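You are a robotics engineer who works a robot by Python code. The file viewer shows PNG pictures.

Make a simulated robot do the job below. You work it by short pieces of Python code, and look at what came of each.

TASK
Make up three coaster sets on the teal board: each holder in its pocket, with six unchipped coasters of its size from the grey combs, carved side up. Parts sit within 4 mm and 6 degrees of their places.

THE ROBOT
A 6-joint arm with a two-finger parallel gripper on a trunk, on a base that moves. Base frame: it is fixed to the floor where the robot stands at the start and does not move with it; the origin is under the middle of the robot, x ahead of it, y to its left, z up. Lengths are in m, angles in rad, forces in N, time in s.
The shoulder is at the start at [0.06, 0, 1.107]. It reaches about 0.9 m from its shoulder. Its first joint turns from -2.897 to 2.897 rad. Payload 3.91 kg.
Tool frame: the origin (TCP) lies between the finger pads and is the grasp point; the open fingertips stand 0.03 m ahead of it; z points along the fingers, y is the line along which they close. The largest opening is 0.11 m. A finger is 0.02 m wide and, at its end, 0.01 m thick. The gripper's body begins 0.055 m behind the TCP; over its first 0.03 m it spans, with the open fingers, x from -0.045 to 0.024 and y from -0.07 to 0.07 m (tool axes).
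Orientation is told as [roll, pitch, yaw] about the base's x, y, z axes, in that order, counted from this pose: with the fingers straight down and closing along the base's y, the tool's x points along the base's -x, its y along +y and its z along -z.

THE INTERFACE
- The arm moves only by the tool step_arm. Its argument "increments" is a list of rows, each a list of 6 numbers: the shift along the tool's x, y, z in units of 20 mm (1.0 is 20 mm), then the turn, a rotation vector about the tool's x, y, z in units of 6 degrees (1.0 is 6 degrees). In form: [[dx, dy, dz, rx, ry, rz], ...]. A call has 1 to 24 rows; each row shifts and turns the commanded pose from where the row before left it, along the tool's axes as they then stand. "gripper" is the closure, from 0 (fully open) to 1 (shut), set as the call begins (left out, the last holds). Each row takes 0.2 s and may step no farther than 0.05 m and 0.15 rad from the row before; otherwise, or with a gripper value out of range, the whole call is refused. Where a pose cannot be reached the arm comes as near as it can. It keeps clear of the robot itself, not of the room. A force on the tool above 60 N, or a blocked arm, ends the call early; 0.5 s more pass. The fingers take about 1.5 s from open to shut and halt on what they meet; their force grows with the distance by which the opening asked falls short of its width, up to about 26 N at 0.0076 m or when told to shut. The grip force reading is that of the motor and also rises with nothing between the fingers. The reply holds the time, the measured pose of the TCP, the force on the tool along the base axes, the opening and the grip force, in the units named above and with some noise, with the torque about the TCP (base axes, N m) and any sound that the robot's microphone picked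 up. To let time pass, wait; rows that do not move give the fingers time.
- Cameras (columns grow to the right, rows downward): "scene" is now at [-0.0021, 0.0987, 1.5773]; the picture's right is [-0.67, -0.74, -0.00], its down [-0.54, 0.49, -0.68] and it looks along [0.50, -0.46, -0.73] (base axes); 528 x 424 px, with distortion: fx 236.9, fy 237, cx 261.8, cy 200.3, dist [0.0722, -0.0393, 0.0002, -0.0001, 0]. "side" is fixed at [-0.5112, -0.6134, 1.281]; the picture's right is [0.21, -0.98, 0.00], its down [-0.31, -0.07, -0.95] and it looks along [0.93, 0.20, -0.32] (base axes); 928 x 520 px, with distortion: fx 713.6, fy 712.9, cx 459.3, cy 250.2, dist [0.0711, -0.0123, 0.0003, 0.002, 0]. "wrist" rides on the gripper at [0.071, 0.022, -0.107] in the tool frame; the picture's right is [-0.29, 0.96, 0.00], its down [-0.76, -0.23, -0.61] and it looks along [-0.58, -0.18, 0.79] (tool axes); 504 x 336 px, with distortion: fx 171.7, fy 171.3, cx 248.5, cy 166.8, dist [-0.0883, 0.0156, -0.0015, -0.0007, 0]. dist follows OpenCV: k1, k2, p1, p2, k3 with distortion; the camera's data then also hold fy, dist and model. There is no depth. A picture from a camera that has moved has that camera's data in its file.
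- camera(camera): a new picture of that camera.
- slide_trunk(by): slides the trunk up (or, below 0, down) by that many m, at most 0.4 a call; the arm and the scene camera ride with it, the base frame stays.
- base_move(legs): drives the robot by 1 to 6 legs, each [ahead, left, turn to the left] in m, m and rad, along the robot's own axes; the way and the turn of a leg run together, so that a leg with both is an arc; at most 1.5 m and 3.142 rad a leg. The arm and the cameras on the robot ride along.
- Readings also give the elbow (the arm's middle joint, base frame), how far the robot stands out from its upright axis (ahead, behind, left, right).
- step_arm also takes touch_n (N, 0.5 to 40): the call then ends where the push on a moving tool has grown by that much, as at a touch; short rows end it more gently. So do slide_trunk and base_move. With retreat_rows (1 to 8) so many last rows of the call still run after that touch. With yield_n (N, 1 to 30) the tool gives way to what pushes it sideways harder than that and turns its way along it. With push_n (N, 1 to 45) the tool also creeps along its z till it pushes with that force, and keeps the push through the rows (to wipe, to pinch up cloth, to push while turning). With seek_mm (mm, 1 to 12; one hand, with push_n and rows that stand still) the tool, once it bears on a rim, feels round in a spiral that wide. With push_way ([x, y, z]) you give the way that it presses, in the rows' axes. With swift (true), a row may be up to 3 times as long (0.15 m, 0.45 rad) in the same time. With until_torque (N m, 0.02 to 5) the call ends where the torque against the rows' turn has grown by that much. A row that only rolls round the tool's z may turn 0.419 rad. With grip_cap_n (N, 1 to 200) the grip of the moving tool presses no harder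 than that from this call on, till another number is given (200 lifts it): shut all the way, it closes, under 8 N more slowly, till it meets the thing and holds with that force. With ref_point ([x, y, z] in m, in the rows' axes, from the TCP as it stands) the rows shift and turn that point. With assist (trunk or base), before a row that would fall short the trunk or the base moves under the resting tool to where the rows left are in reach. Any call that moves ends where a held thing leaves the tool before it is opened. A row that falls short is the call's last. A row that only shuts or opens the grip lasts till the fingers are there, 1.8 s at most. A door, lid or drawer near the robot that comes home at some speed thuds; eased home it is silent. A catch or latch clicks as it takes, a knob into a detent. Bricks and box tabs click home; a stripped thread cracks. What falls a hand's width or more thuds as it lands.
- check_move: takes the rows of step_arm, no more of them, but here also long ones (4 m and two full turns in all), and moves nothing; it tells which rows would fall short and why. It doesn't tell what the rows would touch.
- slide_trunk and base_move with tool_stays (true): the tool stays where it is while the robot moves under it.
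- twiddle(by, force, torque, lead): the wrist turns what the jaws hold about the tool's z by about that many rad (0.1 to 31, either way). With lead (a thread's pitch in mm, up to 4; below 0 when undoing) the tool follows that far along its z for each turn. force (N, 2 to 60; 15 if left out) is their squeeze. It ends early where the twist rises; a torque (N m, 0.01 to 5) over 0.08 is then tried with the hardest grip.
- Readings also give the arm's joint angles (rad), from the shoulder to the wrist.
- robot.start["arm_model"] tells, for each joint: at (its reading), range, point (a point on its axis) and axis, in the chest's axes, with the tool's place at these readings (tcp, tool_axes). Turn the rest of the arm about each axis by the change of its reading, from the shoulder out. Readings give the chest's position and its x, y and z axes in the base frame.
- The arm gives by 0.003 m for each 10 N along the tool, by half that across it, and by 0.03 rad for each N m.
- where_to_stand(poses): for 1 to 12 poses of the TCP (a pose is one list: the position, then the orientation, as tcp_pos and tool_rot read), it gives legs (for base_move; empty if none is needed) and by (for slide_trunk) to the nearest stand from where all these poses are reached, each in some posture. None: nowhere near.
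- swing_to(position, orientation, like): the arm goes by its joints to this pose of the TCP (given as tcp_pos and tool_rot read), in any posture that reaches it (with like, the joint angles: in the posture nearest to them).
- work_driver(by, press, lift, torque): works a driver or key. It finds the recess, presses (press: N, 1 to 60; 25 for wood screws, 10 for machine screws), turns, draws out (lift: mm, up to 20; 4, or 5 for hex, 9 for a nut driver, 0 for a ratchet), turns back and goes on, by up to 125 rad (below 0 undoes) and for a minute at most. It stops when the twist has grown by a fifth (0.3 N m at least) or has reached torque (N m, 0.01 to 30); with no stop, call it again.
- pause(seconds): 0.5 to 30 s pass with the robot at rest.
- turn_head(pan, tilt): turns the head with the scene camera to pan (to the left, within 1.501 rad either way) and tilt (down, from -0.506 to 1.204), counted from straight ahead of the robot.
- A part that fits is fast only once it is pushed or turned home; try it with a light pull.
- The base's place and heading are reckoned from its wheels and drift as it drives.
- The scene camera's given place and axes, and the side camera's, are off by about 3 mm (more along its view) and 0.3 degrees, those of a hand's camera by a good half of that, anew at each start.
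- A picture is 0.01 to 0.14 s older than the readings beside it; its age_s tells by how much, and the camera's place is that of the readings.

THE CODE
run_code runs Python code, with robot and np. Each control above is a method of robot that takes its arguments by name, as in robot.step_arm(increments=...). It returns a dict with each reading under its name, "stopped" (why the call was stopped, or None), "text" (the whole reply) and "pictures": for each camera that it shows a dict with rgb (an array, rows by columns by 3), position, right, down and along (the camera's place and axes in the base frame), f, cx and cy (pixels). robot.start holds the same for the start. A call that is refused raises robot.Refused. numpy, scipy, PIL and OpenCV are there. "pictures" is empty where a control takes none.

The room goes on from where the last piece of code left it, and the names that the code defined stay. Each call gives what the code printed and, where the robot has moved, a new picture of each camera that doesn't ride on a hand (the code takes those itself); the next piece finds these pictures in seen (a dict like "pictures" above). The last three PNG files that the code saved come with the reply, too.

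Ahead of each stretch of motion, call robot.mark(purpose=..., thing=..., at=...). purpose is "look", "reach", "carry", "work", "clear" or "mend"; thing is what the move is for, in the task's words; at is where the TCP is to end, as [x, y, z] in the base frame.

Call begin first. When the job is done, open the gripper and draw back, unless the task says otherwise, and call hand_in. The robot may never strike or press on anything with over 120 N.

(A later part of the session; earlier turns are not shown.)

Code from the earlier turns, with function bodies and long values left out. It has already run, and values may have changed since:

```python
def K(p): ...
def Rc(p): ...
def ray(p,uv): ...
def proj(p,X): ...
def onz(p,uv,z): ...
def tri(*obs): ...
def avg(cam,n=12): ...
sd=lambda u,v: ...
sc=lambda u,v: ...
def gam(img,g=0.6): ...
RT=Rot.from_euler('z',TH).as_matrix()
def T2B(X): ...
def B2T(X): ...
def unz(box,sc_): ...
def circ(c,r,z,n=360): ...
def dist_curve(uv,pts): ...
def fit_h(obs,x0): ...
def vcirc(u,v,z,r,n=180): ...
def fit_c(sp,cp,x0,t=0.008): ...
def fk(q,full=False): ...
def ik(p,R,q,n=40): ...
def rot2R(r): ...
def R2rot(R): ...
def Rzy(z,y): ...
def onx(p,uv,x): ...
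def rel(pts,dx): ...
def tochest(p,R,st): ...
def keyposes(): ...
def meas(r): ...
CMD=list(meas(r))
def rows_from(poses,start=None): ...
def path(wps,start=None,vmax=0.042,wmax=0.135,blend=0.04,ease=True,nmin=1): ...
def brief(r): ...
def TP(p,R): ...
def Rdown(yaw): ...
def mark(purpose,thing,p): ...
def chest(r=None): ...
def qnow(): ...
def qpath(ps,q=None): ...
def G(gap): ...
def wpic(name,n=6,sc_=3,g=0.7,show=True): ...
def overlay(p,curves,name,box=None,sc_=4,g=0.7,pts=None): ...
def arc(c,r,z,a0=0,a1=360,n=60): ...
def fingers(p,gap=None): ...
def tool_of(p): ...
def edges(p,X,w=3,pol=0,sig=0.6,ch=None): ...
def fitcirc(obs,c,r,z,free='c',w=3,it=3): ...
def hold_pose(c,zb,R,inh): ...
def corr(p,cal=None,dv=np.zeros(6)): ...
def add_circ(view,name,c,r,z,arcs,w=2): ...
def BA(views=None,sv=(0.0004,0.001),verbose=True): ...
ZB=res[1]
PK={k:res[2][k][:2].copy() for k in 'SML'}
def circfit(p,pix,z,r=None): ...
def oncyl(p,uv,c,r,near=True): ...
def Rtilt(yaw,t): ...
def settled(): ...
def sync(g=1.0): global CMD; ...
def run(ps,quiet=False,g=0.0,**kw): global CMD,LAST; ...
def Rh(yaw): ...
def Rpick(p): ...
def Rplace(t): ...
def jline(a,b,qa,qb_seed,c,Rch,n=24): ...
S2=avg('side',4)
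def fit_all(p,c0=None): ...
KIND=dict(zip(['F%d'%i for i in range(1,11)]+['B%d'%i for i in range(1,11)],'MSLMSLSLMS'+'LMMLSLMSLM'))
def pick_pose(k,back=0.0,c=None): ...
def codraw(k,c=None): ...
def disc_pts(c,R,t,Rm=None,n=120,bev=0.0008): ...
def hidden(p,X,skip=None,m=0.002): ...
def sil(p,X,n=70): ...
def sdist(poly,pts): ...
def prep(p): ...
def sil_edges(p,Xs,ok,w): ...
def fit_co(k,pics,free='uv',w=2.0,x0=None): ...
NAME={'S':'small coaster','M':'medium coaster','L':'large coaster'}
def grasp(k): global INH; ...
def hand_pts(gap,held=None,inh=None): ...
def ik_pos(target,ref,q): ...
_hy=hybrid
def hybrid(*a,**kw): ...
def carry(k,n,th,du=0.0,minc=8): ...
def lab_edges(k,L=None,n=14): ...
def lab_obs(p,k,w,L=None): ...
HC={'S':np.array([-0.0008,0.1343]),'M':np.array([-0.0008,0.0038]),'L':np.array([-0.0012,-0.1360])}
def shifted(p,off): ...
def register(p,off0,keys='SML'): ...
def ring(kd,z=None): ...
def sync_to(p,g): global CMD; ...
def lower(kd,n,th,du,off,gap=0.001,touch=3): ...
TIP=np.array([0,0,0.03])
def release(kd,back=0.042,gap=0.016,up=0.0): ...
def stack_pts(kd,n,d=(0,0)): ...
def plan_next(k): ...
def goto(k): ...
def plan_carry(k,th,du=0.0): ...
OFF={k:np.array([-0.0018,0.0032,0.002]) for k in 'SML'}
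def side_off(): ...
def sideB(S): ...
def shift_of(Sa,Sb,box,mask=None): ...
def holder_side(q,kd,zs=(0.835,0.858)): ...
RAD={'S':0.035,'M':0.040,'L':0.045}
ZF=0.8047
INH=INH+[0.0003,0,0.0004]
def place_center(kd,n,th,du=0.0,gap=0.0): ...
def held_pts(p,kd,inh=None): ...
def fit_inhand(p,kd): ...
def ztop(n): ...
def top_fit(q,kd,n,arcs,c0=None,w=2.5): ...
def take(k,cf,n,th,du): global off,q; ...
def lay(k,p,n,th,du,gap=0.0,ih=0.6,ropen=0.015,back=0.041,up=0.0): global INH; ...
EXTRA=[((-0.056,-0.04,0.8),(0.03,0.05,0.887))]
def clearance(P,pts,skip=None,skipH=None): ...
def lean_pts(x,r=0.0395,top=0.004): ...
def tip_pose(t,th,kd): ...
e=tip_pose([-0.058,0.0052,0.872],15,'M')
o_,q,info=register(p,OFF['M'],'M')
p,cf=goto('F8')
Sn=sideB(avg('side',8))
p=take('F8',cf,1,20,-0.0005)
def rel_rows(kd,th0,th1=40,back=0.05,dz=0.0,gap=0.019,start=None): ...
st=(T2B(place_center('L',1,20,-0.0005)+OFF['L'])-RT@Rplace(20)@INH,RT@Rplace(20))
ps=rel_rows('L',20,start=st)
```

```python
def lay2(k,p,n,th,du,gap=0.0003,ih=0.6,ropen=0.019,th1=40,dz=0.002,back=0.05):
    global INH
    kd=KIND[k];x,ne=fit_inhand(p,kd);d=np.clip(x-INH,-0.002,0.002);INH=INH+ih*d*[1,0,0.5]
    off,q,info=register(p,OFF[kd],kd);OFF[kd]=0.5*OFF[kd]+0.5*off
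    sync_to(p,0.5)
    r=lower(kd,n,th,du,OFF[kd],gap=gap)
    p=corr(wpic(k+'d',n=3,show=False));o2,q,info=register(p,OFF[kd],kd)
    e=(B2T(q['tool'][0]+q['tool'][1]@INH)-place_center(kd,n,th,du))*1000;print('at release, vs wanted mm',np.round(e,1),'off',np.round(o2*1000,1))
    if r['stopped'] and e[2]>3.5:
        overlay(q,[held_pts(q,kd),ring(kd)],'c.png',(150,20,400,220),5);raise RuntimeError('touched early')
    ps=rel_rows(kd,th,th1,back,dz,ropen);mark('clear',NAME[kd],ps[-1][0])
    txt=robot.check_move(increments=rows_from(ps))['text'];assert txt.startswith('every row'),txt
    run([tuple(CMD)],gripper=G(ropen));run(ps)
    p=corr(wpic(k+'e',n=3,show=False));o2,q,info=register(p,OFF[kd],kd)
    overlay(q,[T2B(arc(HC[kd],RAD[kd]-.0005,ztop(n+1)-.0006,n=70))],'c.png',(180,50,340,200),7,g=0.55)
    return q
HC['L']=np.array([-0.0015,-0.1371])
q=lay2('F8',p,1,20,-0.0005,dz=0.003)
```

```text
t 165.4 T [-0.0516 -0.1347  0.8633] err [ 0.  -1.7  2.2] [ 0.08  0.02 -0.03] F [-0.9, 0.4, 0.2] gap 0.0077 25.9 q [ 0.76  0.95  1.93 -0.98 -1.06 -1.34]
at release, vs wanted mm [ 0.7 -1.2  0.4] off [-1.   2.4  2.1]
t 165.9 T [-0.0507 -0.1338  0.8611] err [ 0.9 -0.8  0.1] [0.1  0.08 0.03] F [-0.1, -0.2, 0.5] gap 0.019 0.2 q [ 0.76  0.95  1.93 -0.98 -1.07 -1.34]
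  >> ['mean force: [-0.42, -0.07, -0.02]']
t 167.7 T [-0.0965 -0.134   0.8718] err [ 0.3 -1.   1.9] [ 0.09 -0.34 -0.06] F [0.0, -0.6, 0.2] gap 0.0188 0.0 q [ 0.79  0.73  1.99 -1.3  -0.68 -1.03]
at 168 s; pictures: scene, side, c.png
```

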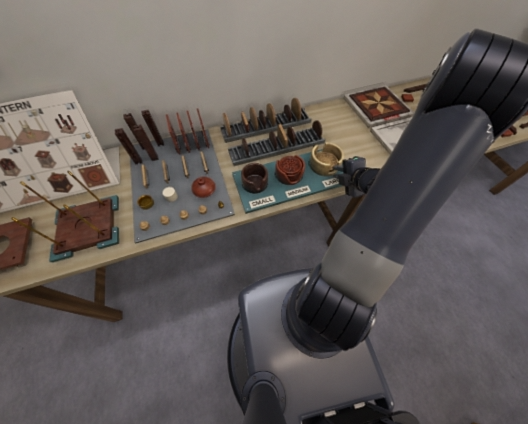

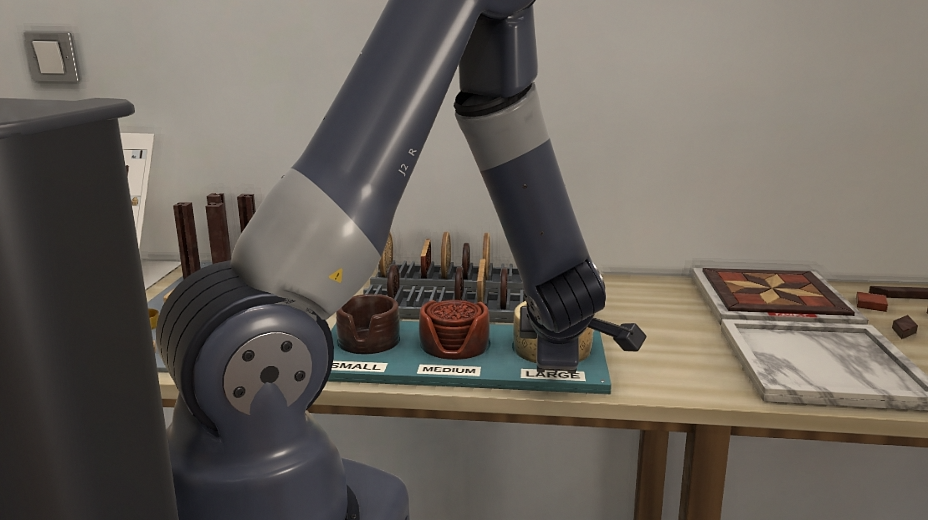

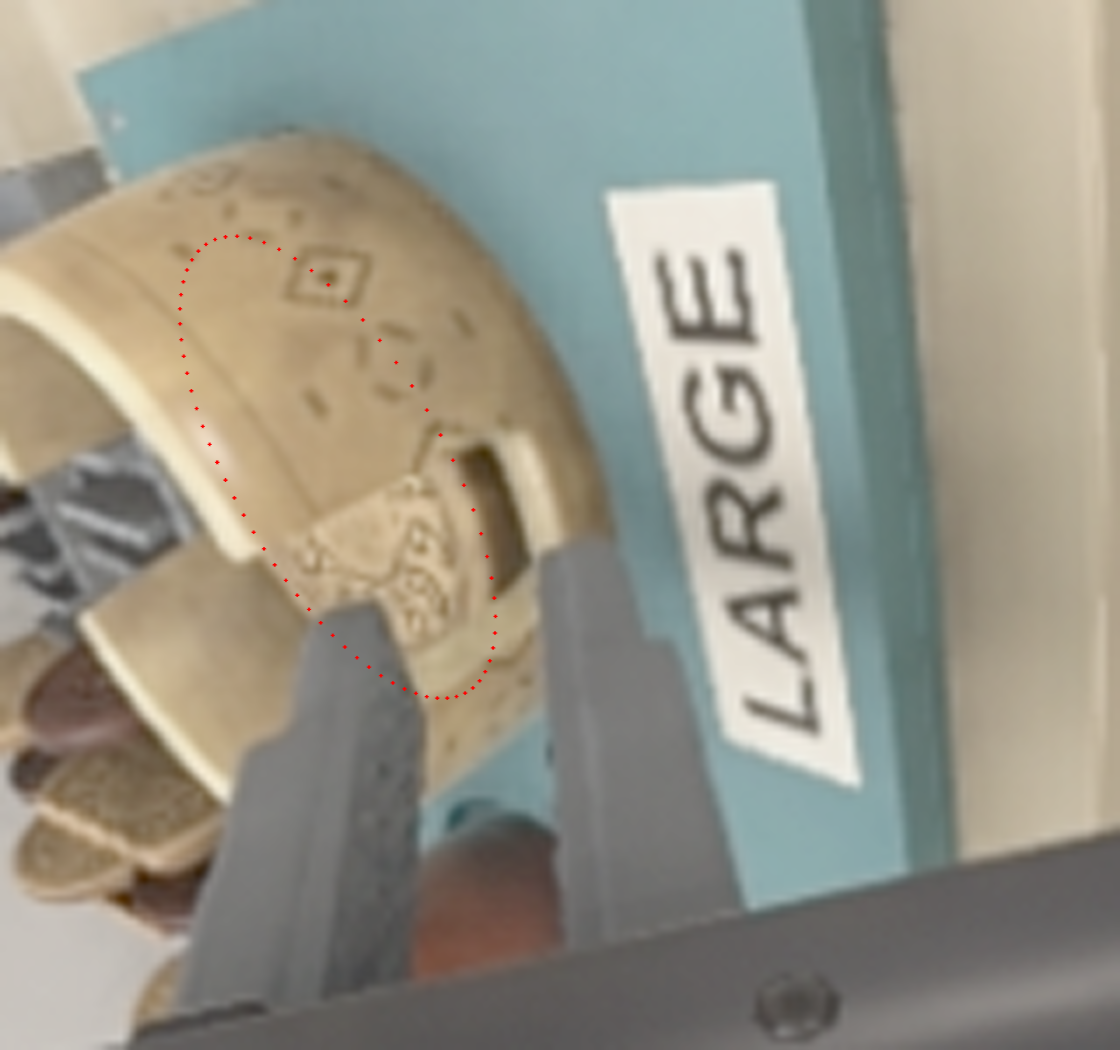

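```python
def side_check(kd,n,name='b.png'):
    Sn=sideB(avg('side',6));c=proj(Sn,T2B([*PK[kd],0.838]));x0,y0=int(c[0]-45),int(c[1]-38)
    overlay(Sn,[T2B(arc(PK[kd],RAD[kd]-.0005,ztop(n)-.0006,n=70))]+[T2B(arc(PK[kd],RAD[kd]-.0005,ztop(m)-.0006,160,200,n=9)) for m in range(1,n)],name,(x0,y0,x0+90,y0+76),12,g=0.6)
    return Sn
p,cf=goto('B9');Sn=side_check('L',2)
```

```text
15 rows, clearance ('hL', 19) ('B9', 22) planned q [ 0.31  1.12  0.69  0.3   0.84 -0.57]
t 171.8 T [ 0.2286 -0.1372  0.9306] err [ 0.2 -1.   0.4] [-0.08  0.21 -0.13] F [0.5, 1.3, -0.3] gap 0.024 0.1 q [ 0.31  1.12  0.7   0.3   0.83 -0.57]
B9 fit (array([ 0.2801, -0.1345,  0.8497,  0.045 ,  0.009 ]), 0.19, 32) shift mm [1.4 1.7 0. ]
at 172 s; pictures: scene, side, a.png, b.png
```

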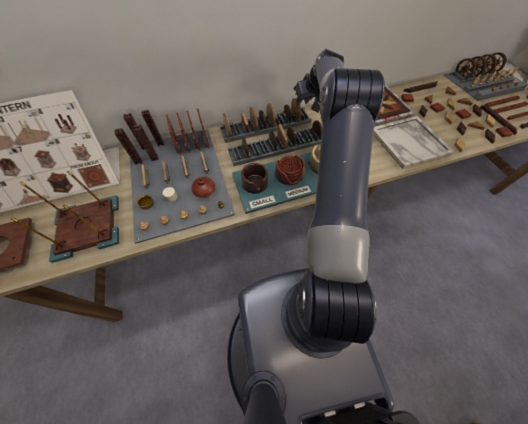

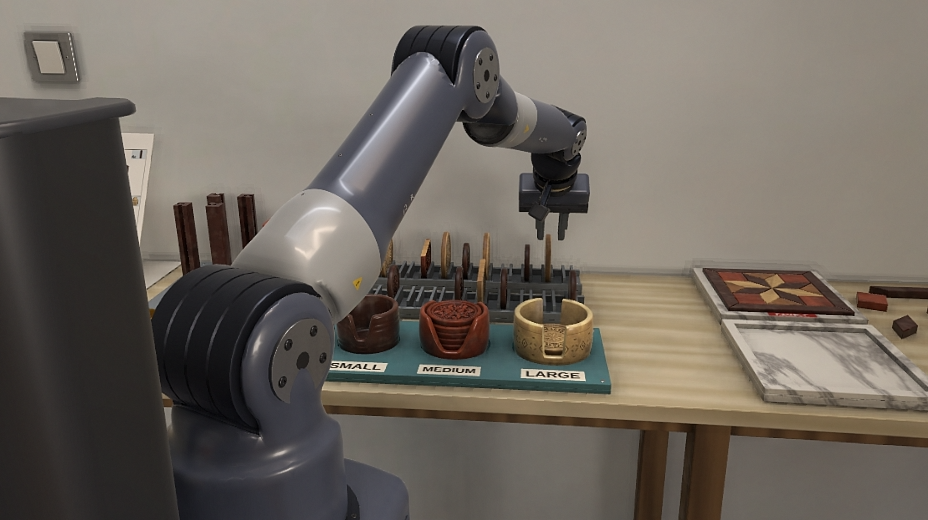

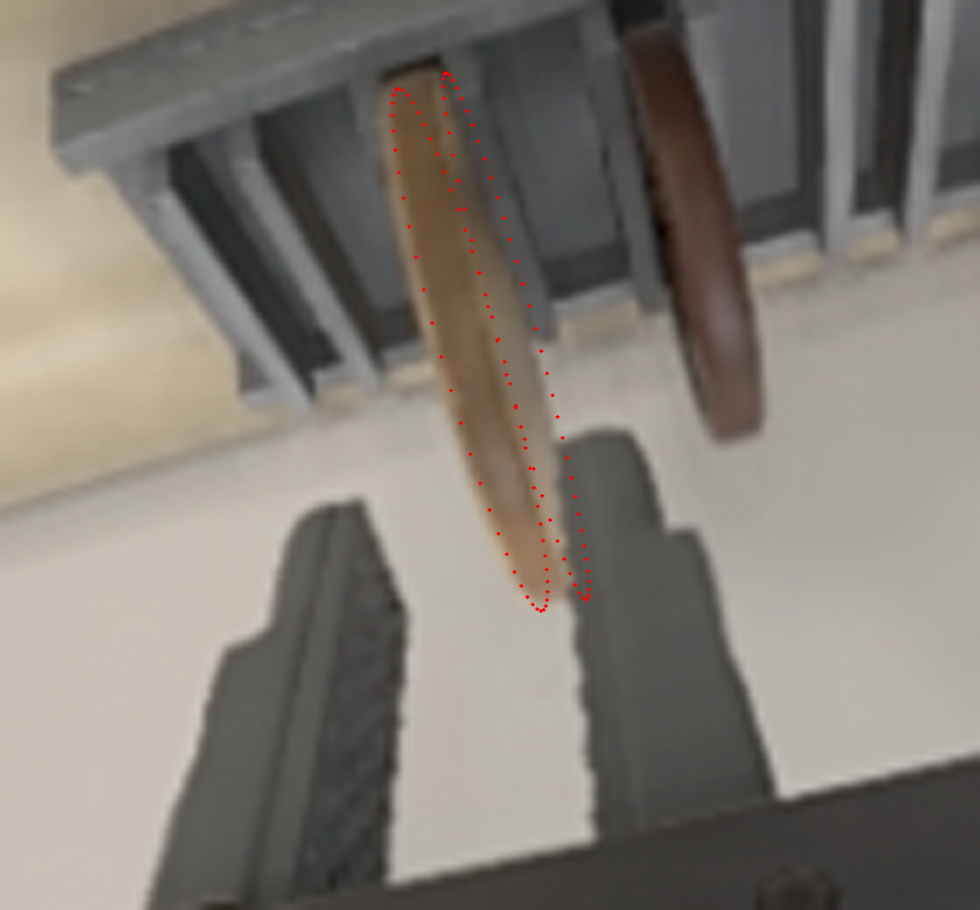

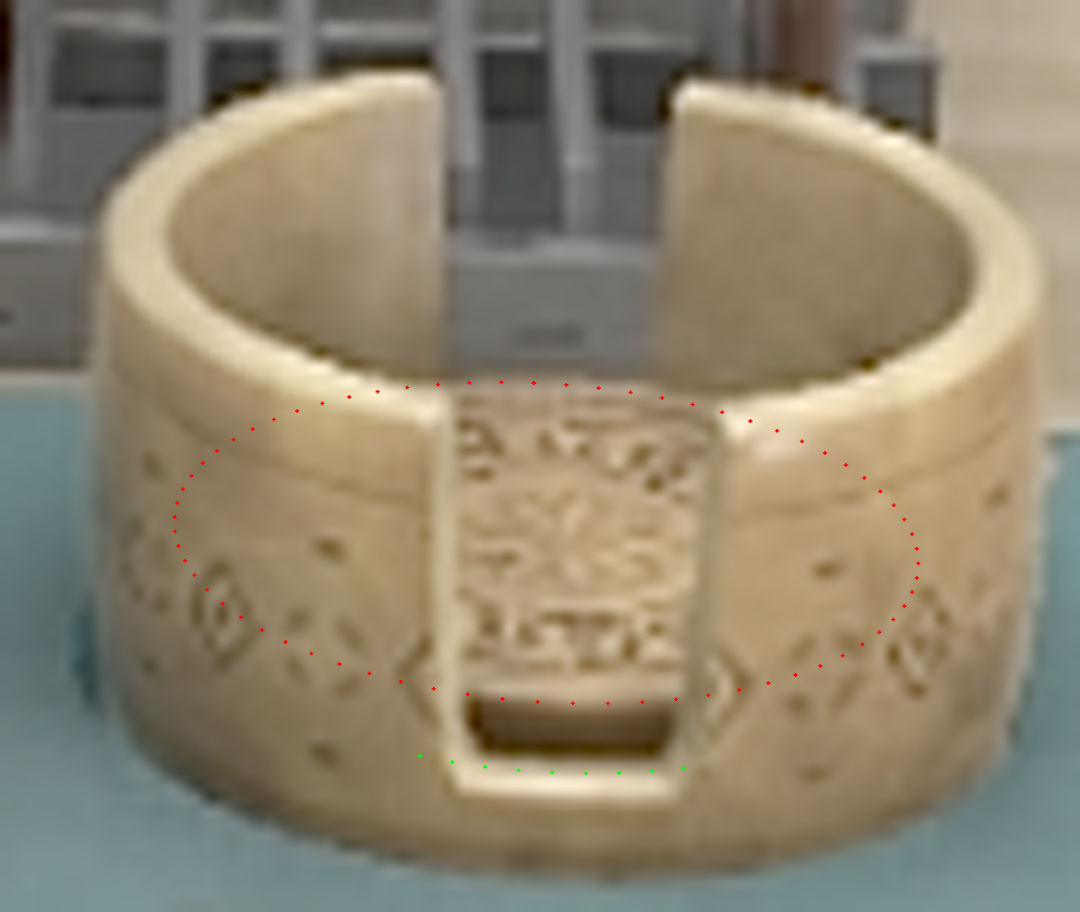

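```python
print('L shift px',shift_of(S2,Sn,(510,300,540,362)),shift_of(S2,Sn,(568,300,596,362)))
p=take('B9',[0.2797,-0.1354,ZF+0.045],2,20,-0.0005)
print('L rim',fitcirc([(q,25,150,0),(q,215,330,0)],HC['L'],0.048,0.867,'',2))
```

```text
L shift px [-0.43  0.17] [0.04 0.  ]
t 173.2 T [ 0.2499 -0.136   0.8985] err [ 0.4 -0.6  0.4] [-0.05  0.09 -0.15] F [0.3, -0.7, -1.5] gap 0.024 0.0 q [ 0.29  1.23  0.58  0.29  0.84 -0.55]
t 174.0 T [ 0.2499 -0.1358  0.8986] err [ 0.4 -0.4  0.5] [-0.05  0.14 -0.16] F [0.3, 0.5, -0.8] gap 0.008 26.0 q [ 0.29  1.23  0.58  0.29  0.84 -0.55]
  >> ['mean force: [-0.13, 0.08, 0.19]']
in hand [-0.0004 -0.0006  0.0572]
16 rows, clearance ('wall', 19) ('hL', 10) planned q [ 0.77  0.78  1.97 -1.05 -1.   -1.21]
t 178.4 T [-0.0497 -0.1361  0.9163] err [ 2.6 -2.2  0.3] [-0.12 -0.2  -0.11] F [0.7, 0.8, 0.1] gap 0.008 26.1 q [ 0.77  0.78  1.96 -1.05 -1.   -1.21]
off [-0.8722  3.7001  1.8429] ([('L', 0, 12), ('L', 1, 12), ('L', 2, 6)], 0.1)
in-hand change mm [ 0.8  0.7 -0.2] 49
coaster vs wanted mm [ 0.3 -1.3 45.6]
L rim (array([-0.0011, -0.1375,  0.048 ,  0.867 ]), 0.22, 59)
at 178 s; pictures: scene, side, a.png
```

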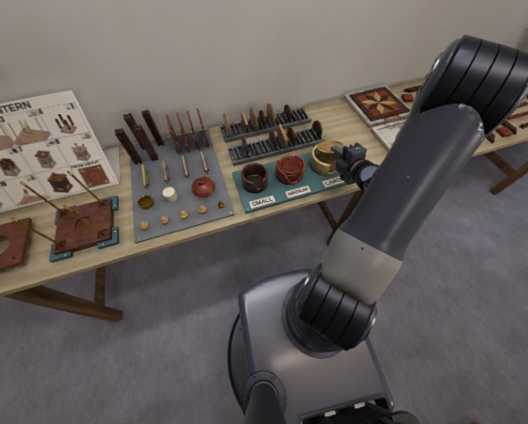

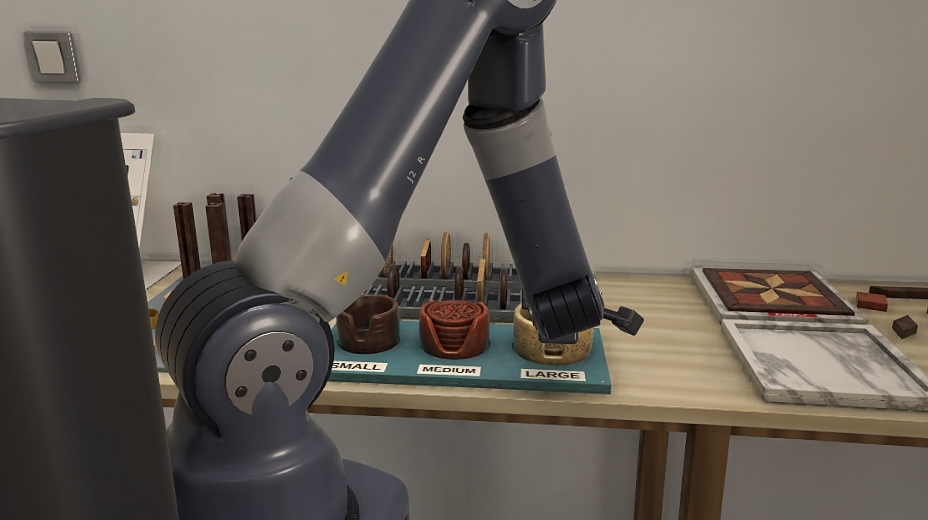

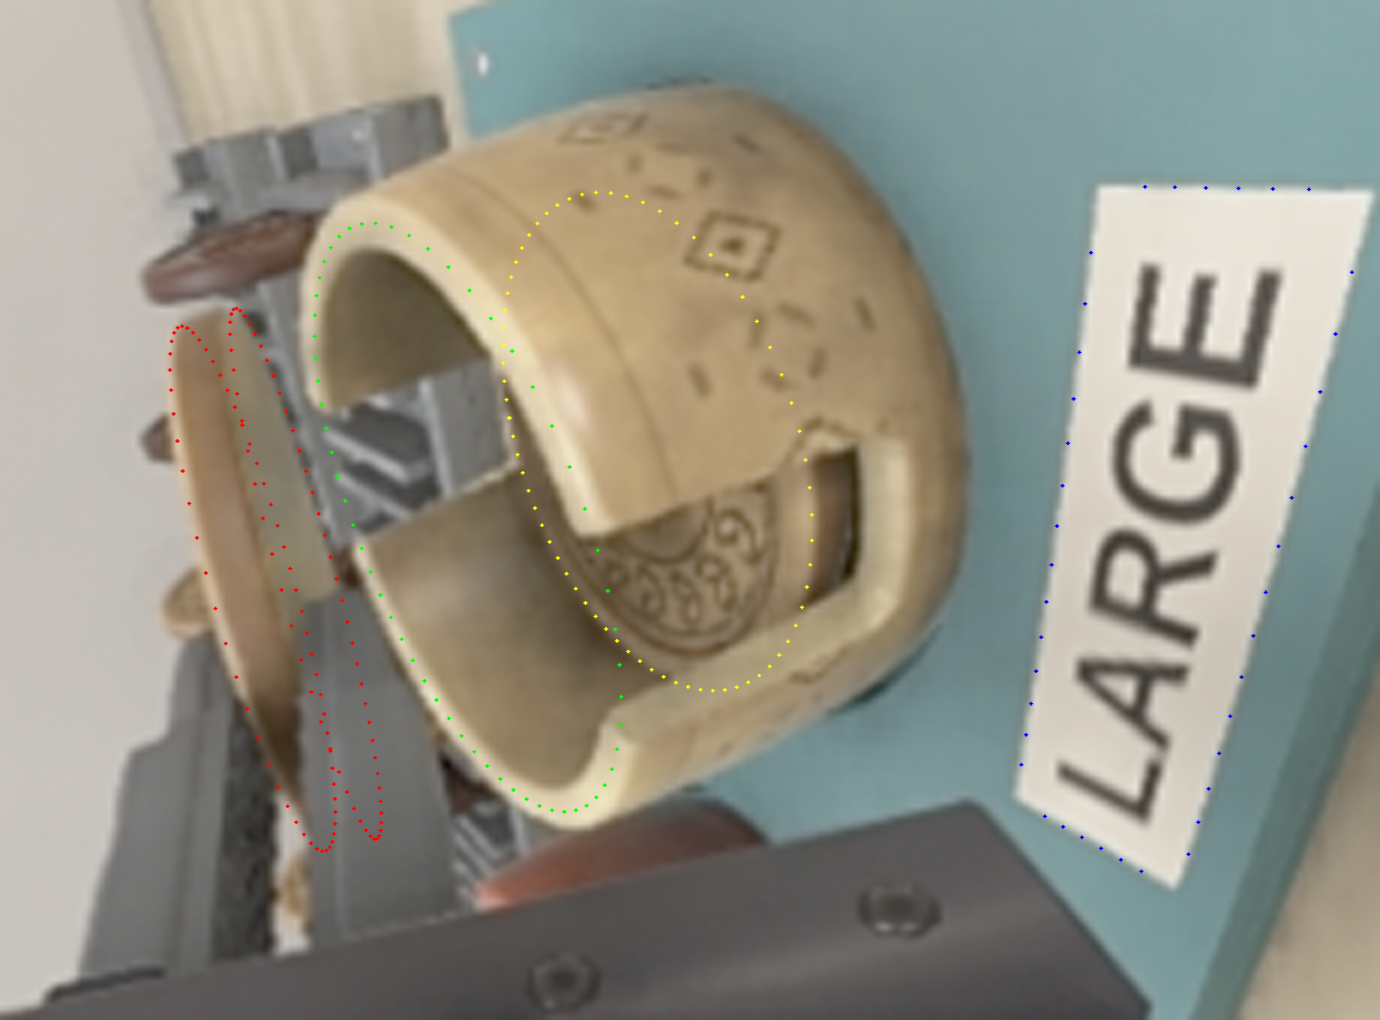

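```python
HC['L']=np.array([-0.0013,-0.1368])
q=lay2('B9',p,2,20,-0.0005,dz=0.001)
p,cf=goto('B6');Sn=side_check('L',3)
```

```text
t 181.0 T [-0.0523 -0.1326  0.8717] err [-0.3  0.5  1.4] [-0.1  -0.02 -0.03] F [0.1, 0.0, -0.4] gap 0.008 25.4 q [ 0.76  0.92  1.94 -0.98 -1.06 -1.33]
at release, vs wanted mm [0.6 0.6 1. ] off [-0.6  2.6  1.5]
t 181.6 T [-0.0521 -0.1332  0.872 ] err [-0.1 -0.1  1.7] [-0.15  0.   -0.16] F [0.1, -1.0, -0.2] gap 0.0187 0.0 q [ 0.76  0.92  1.94 -0.99 -1.06 -1.33]
  >> ['mean force: [0.15, 0.19, -0.39]']
t 183.6 T [-0.0975 -0.1331  0.878 ] err [-0.4  0.   0.7] [-0.03 -0.12 -0.03] F [-0.7, -0.7, -0.4] gap 0.0187 0.0 q [ 0.79  0.7   2.   -1.33 -0.67 -1.  ]
15 rows, clearance ('hL', 27) ('B6', 22) planned q [ 0.13  1.    0.92  0.21  0.68 -0.38]
t 187.8 T [ 0.2278 -0.0242  0.9302] err [-0.5  0.1 -0. ] [-0.06 -0.08 -0.06] F [0.1, 0.4, -0.1] gap 0.024 0.0 q [ 0.13  1.    0.93  0.22  0.67 -0.39]
B6 fit (array([ 0.2815, -0.0237,  0.8497,  0.045 ,  0.009 ]), 0.17, 33) shift mm [2.8 0.6 0. ]
at 188 s; pictures: scene, side, c.png, a.png, b.png
```

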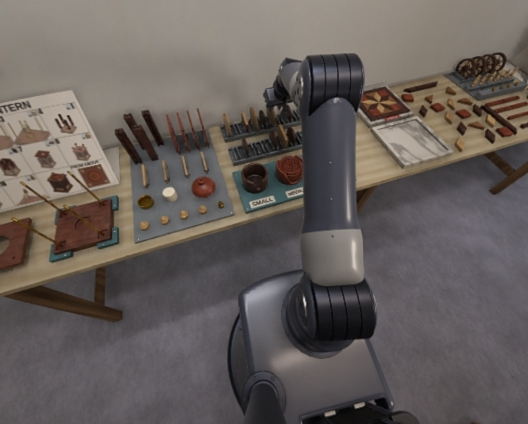

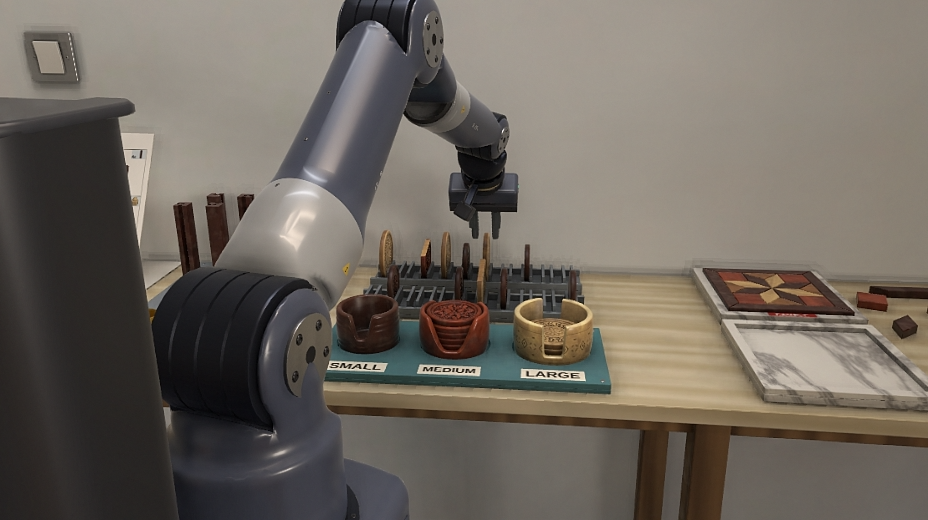

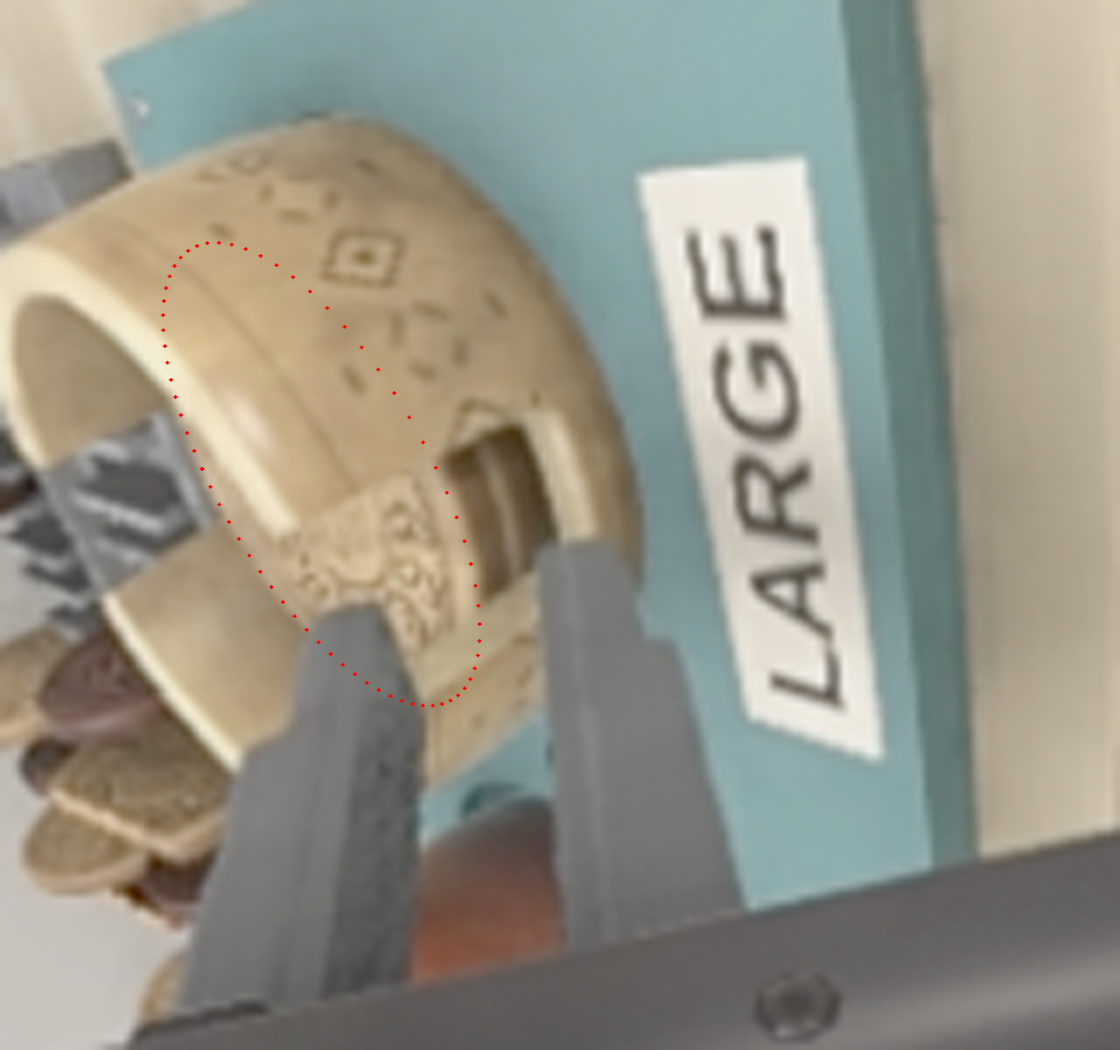

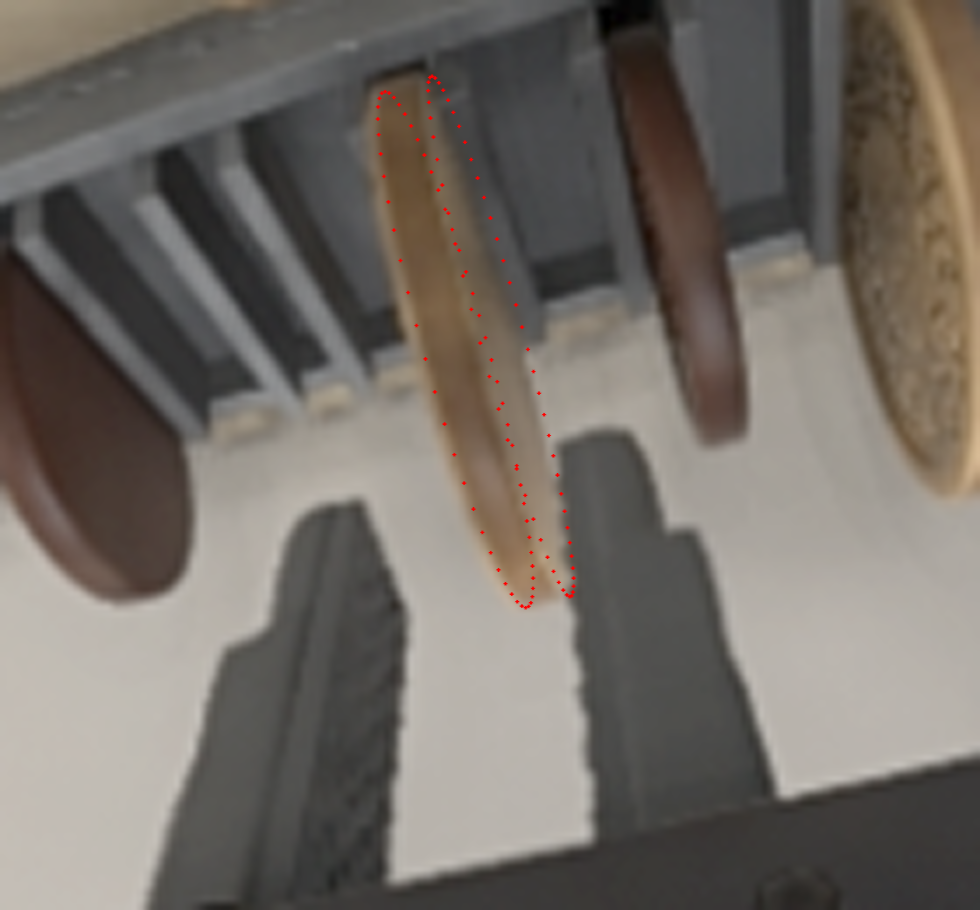

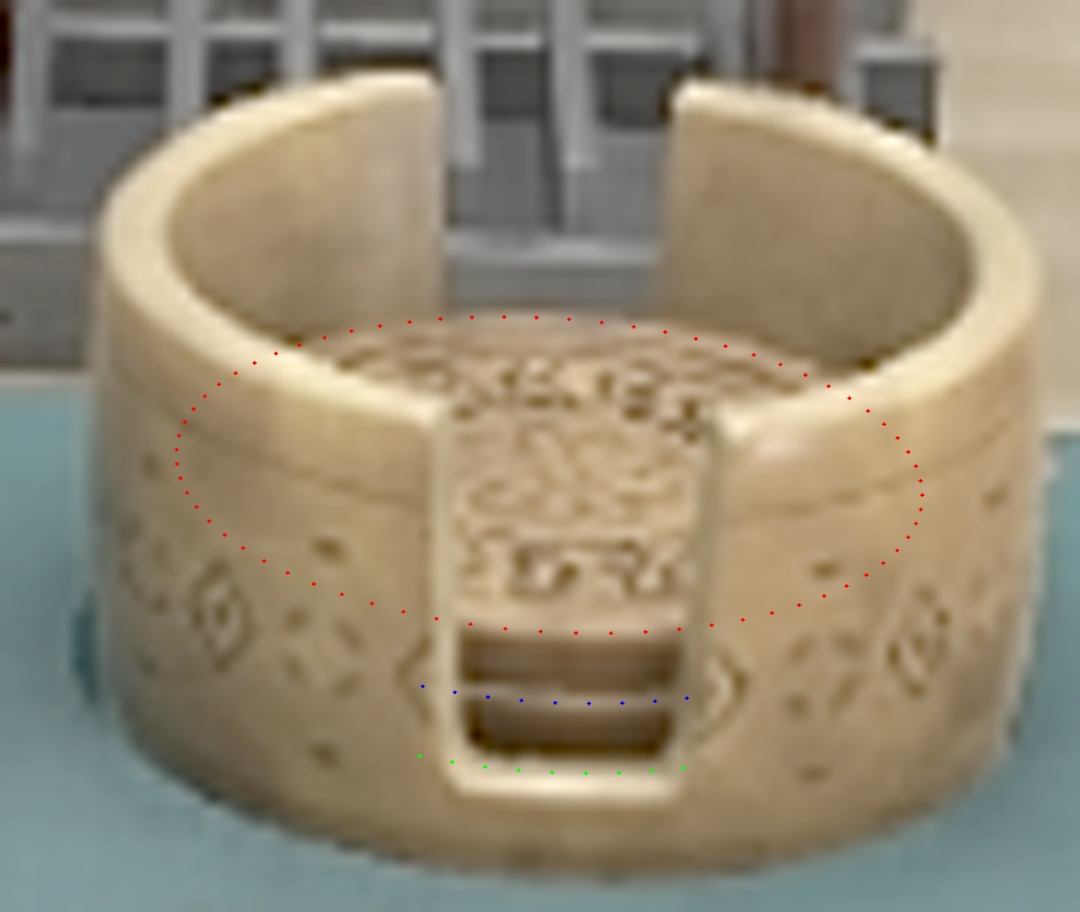

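```python
p=take('B6',[0.2805,-0.0246,ZF+0.045],3,20,-0.0005)
print('L rim',fitcirc([(q,25,150,0),(q,215,330,0)],HC['L'],0.048,0.867,'',2))
```

```text
t 189.0 T [ 0.2501 -0.0231  0.8981] err [-0.2  1.5  0.1] [-0.06 -0.02 -0.17] F [0.4, -0.3, -0.2] gap 0.024 0.1 q [ 0.12  1.11  0.82  0.21  0.68 -0.37]
t 189.8 T [ 0.2501 -0.0246  0.8971] err [-0.1 -0.  -0.9] [-0.07  0.12 -0.15] F [-0.5, 0.2, -0.3] gap 0.0078 26.9 q [ 0.13  1.11  0.82  0.2   0.68 -0.37]
  >> ['mean force: [0.18, 0.41, -0.18]']
in hand [-0.0004 -0.0001  0.0573]
16 rows, clearance ('wall', 18) ('hL', 10) planned q [ 0.77  0.78  1.97 -1.05 -1.   -1.21]
t 194.1 T [-0.0521 -0.1335  0.916 ] err [ 0.1  0.1 -0. ] [ 0.09 -0.13 -0.14] F [-0.4, 0.4, -0.6] gap 0.0078 25.5 q [ 0.77  0.78  1.97 -1.05 -1.   -1.21]
off [-1.0426  3.4077  1.976 ] ([('L', 0, 12), ('L', 1, 13), ('L', 2, 6)], 0.11)
in-hand change mm [ 0.6  0.7 -0.1] 50
coaster vs wanted mm [-0.9  0.6 36.6]
L rim (array([-0.0014, -0.1373,  0.048 ,  0.867 ]), 0.3, 61)
at 194 s; pictures: scene, side, a.png
```

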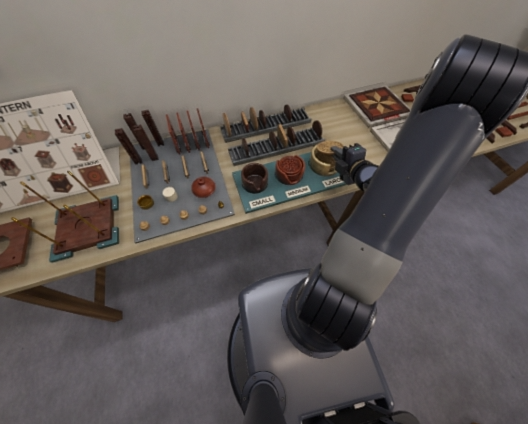

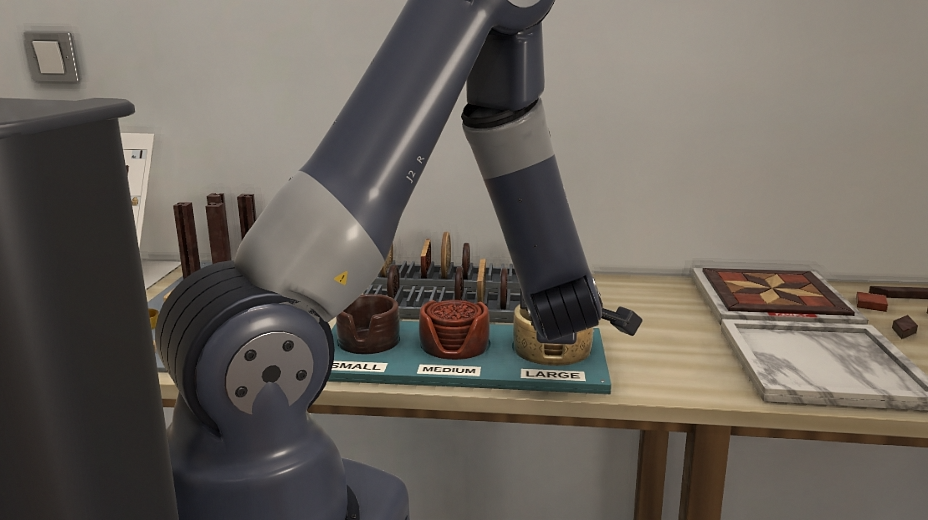

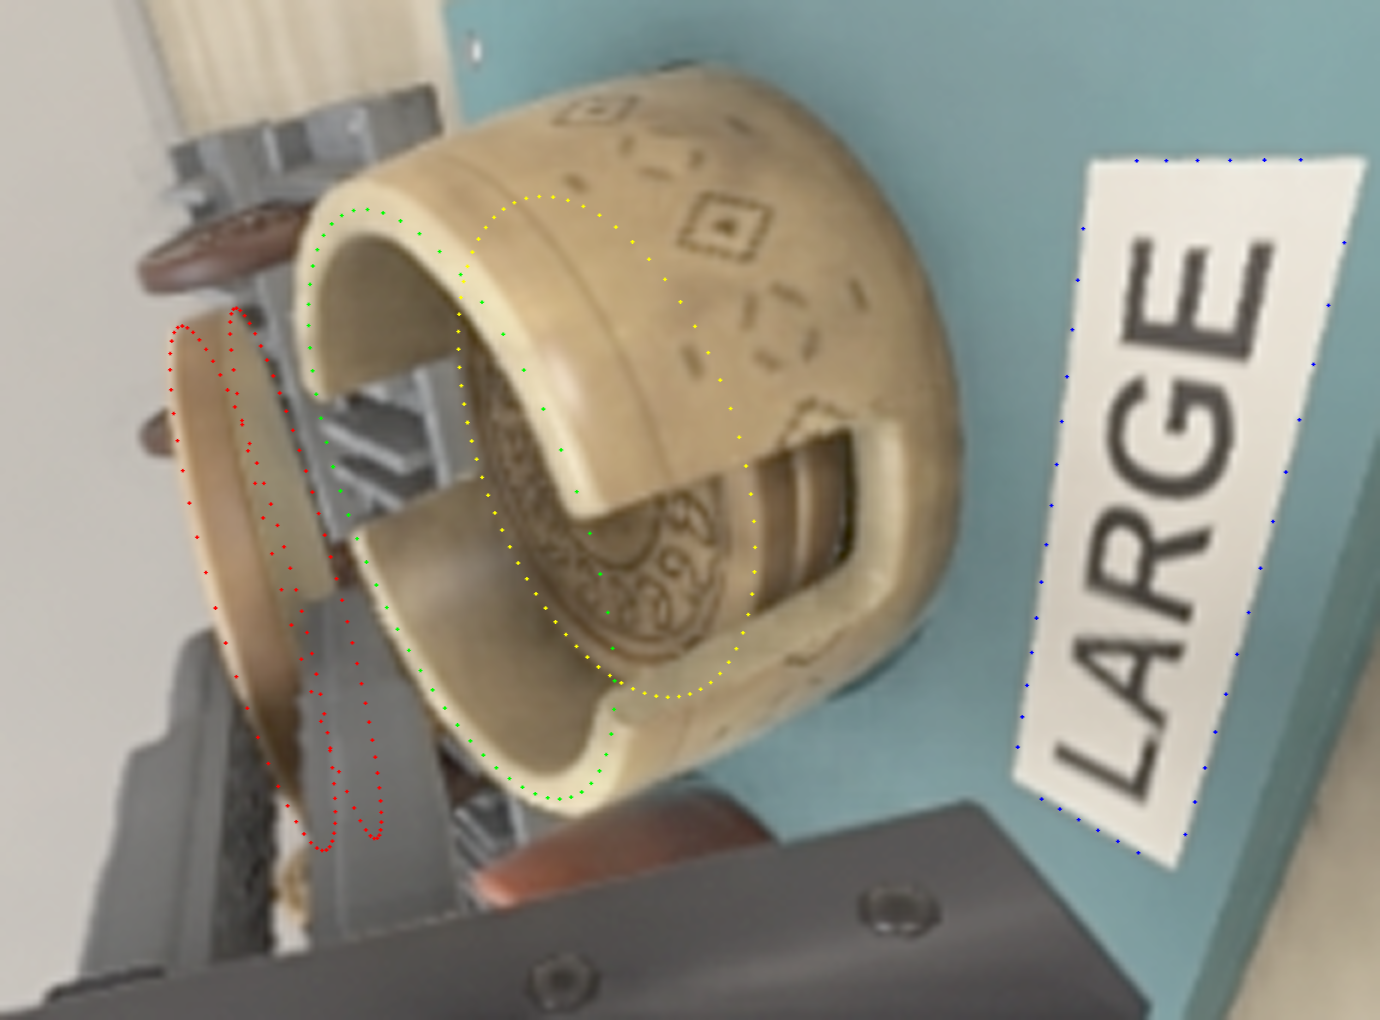

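```python
q=lay2('B6',p,3,20,-0.0005,dz=0.001)
p,cf=goto('B4');Sn=side_check('L',4)
```

```text
t 196.3 T [-0.0514 -0.1329  0.8811] err [1.  0.4 1.7] [ 0.23 -0.09 -0.16] F [0.2, 1.5, -1.2] gap 0.0078 26.3 q [ 0.76  0.89  1.95 -1.   -1.04 -1.3 ]
at release, vs wanted mm [0.7 0.2 0.8] off [-0.9  2.1  2.3]
t 197.0 T [-0.0514 -0.1331  0.881 ] err [0.9 0.2 1.6] [ 0.26 -0.06 -0.17] F [0.2, -1.3, -0.3] gap 0.019 0.2 q [ 0.76  0.89  1.95 -1.   -1.04 -1.3 ]
  >> ['mean force: [0.07, -0.45, -0.45]']
t 198.7 T [-0.0959 -0.1343  0.8886] err [ 1.4 -1.   2.1] [ 0.21 -0.13 -0.2 ] F [0.0, 0.2, 0.5] gap 0.0189 0.1 q [ 0.79  0.68  2.   -1.36 -0.67 -0.95]
15 rows, clearance ('hL', 28) ('B4', 22) planned q [ 0.01  0.97  1.    0.12  0.63 -0.21]
Traceback (most recent call last):
  File "code76", line 3, in <module>
    p,cf=goto('B4');Sn=side_check('L',4)
         ~~~~^^^^^^
  File "code46", line 25, in goto
    txt=robot.check_move(increments=rows_from(ps))['text'];assert txt.startswith('every row'),txt
                                                                  ~~~~~~~~~~~~~~^^^^^^^^^^^^^
AssertionError: would fall short: row 7 (row 7: the arm can't take that pose from this posture; short by 0.016 m and 0.052 rad; another posture of the arm reaches the last pose; with assist the robot looks for a place from which the rows are in reach)
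at 199 s; pictures: scene, side, c.png
```

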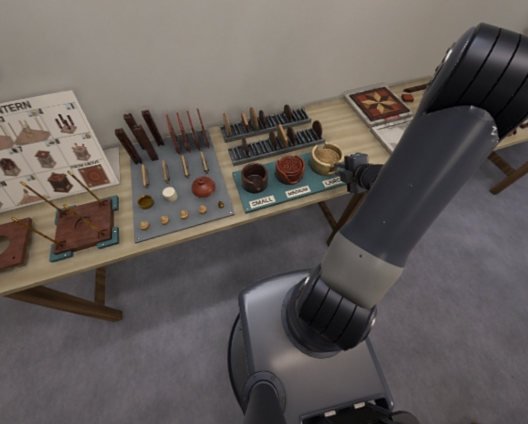

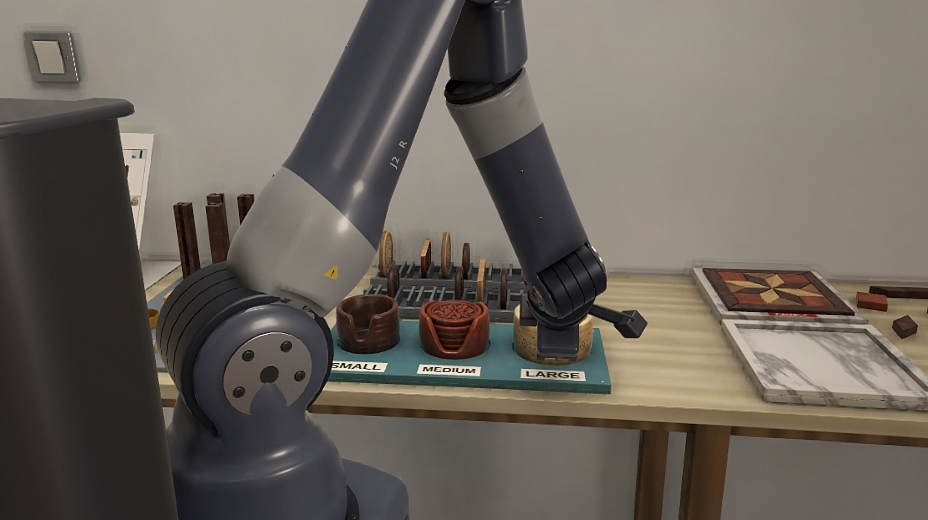

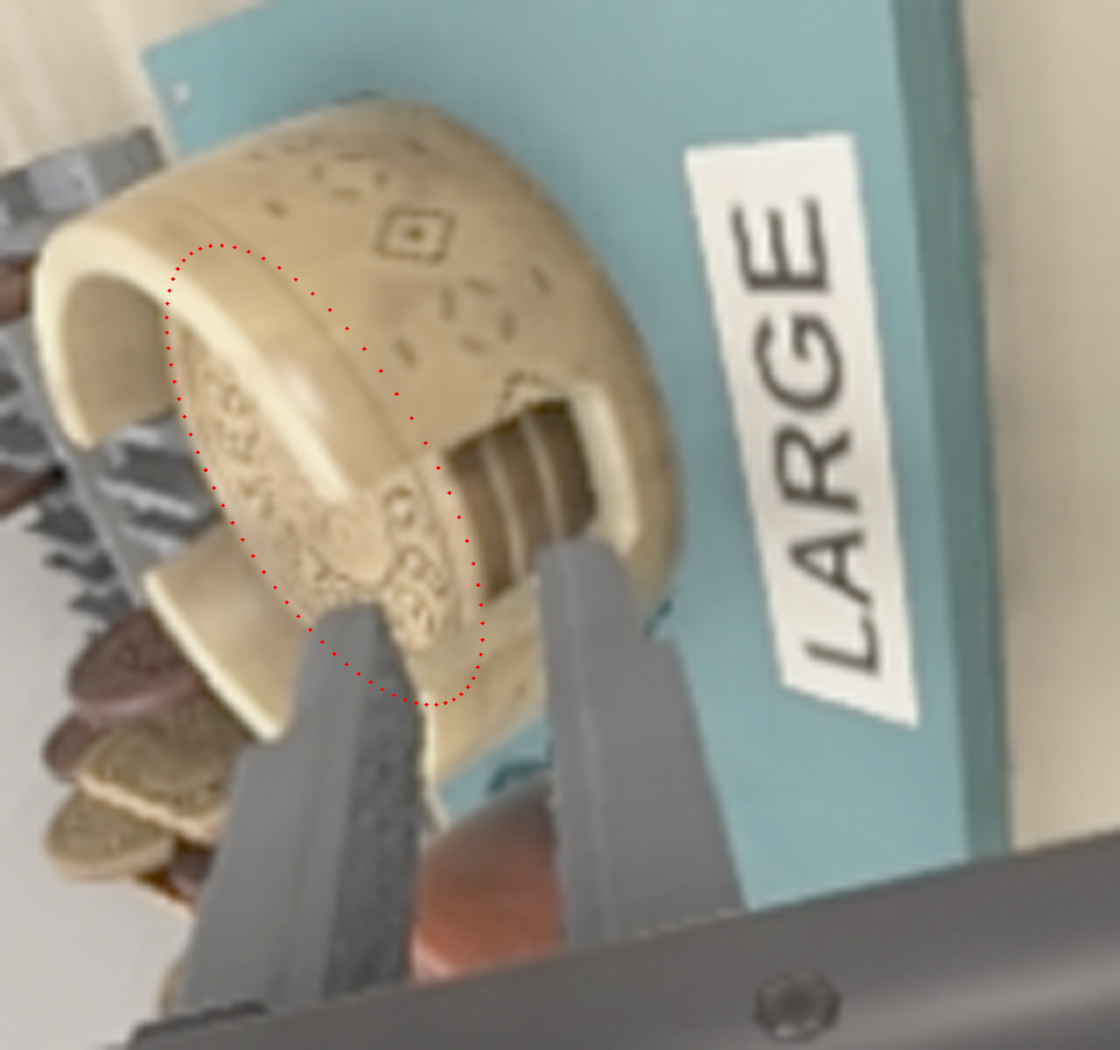

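```python
ps,Q,cl=plan_next('B4');print(np.round(Q[4:10],3))
def hybrid(*a,**kw):
    f0=kw.pop('first',0.6);c=[]
    for wm in (0.135,0.125):
        for df in (0,0.12,-0.12,0.24,-0.22,0.36):
            ps,Q=_hy(*a,first=f0+df,wmax=wm,**kw);j=Q[:,4];m=np.abs(np.r_[j,(j[1:]+j[:-1])/2]).min()
            ok=len(ps)<=24 and robot.check_move(increments=rows_from(ps))['text'].startswith('every row')
            c.append((ok,m,ps,Q))
            if VERB:print(wm,df,len(ps),round(m,3),np.round(j[np.argsort(np.abs(j))[:2]],3),ok)
            elif ok and m>0.02: return ps,Q
    b=max(c,key=lambda x:(x[0],x[1]));return b[2],b[3]
VERB=True;ps,Q,cl=plan_next('B4');VERB=False
```

```text
[[ 0.365  0.505  1.944 -0.864 -0.194 -0.64 ]
 [ 0.265  0.522  1.866 -0.728 -0.08  -0.581]
 [ 0.186  0.549  1.776 -0.601  0.026 -0.526]
 [ 0.125  0.595  1.675 -0.485  0.123 -0.476]
 [ 0.079  0.649  1.568 -0.377  0.214 -0.428]
 [ 0.045  0.704  1.458 -0.275  0.3   -0.384]]
0.135 0 15 0.02 [ 0.033 -0.072] True
0.135 0.12 15 0.013 [ 0.039 -0.064] True
0.135 -0.12 15 0.026 [ 0.026 -0.08 ] False
0.135 0.24 14 0.011 [-0.011  0.094] False
0.135 -0.22 15 0.021 [ 0.021 -0.087] False
0.135 0.36 14 0.003 [-0.003  0.1  ] True
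0.125 0 15 0.005 [ 0.045 -0.056] False
0.125 0.12 15 0.002 [-0.048  0.051] False
0.125 -0.12 16 0.004 [-0.004  0.087] True
0.125 0.24 15 0.008 [-0.041  0.057] False
0.125 -0.22 16 0.01 [-0.01   0.083] False
0.125 0.36 15 0.015 [-0.034  0.063] True
at 199 s; pictures: scene, side
```

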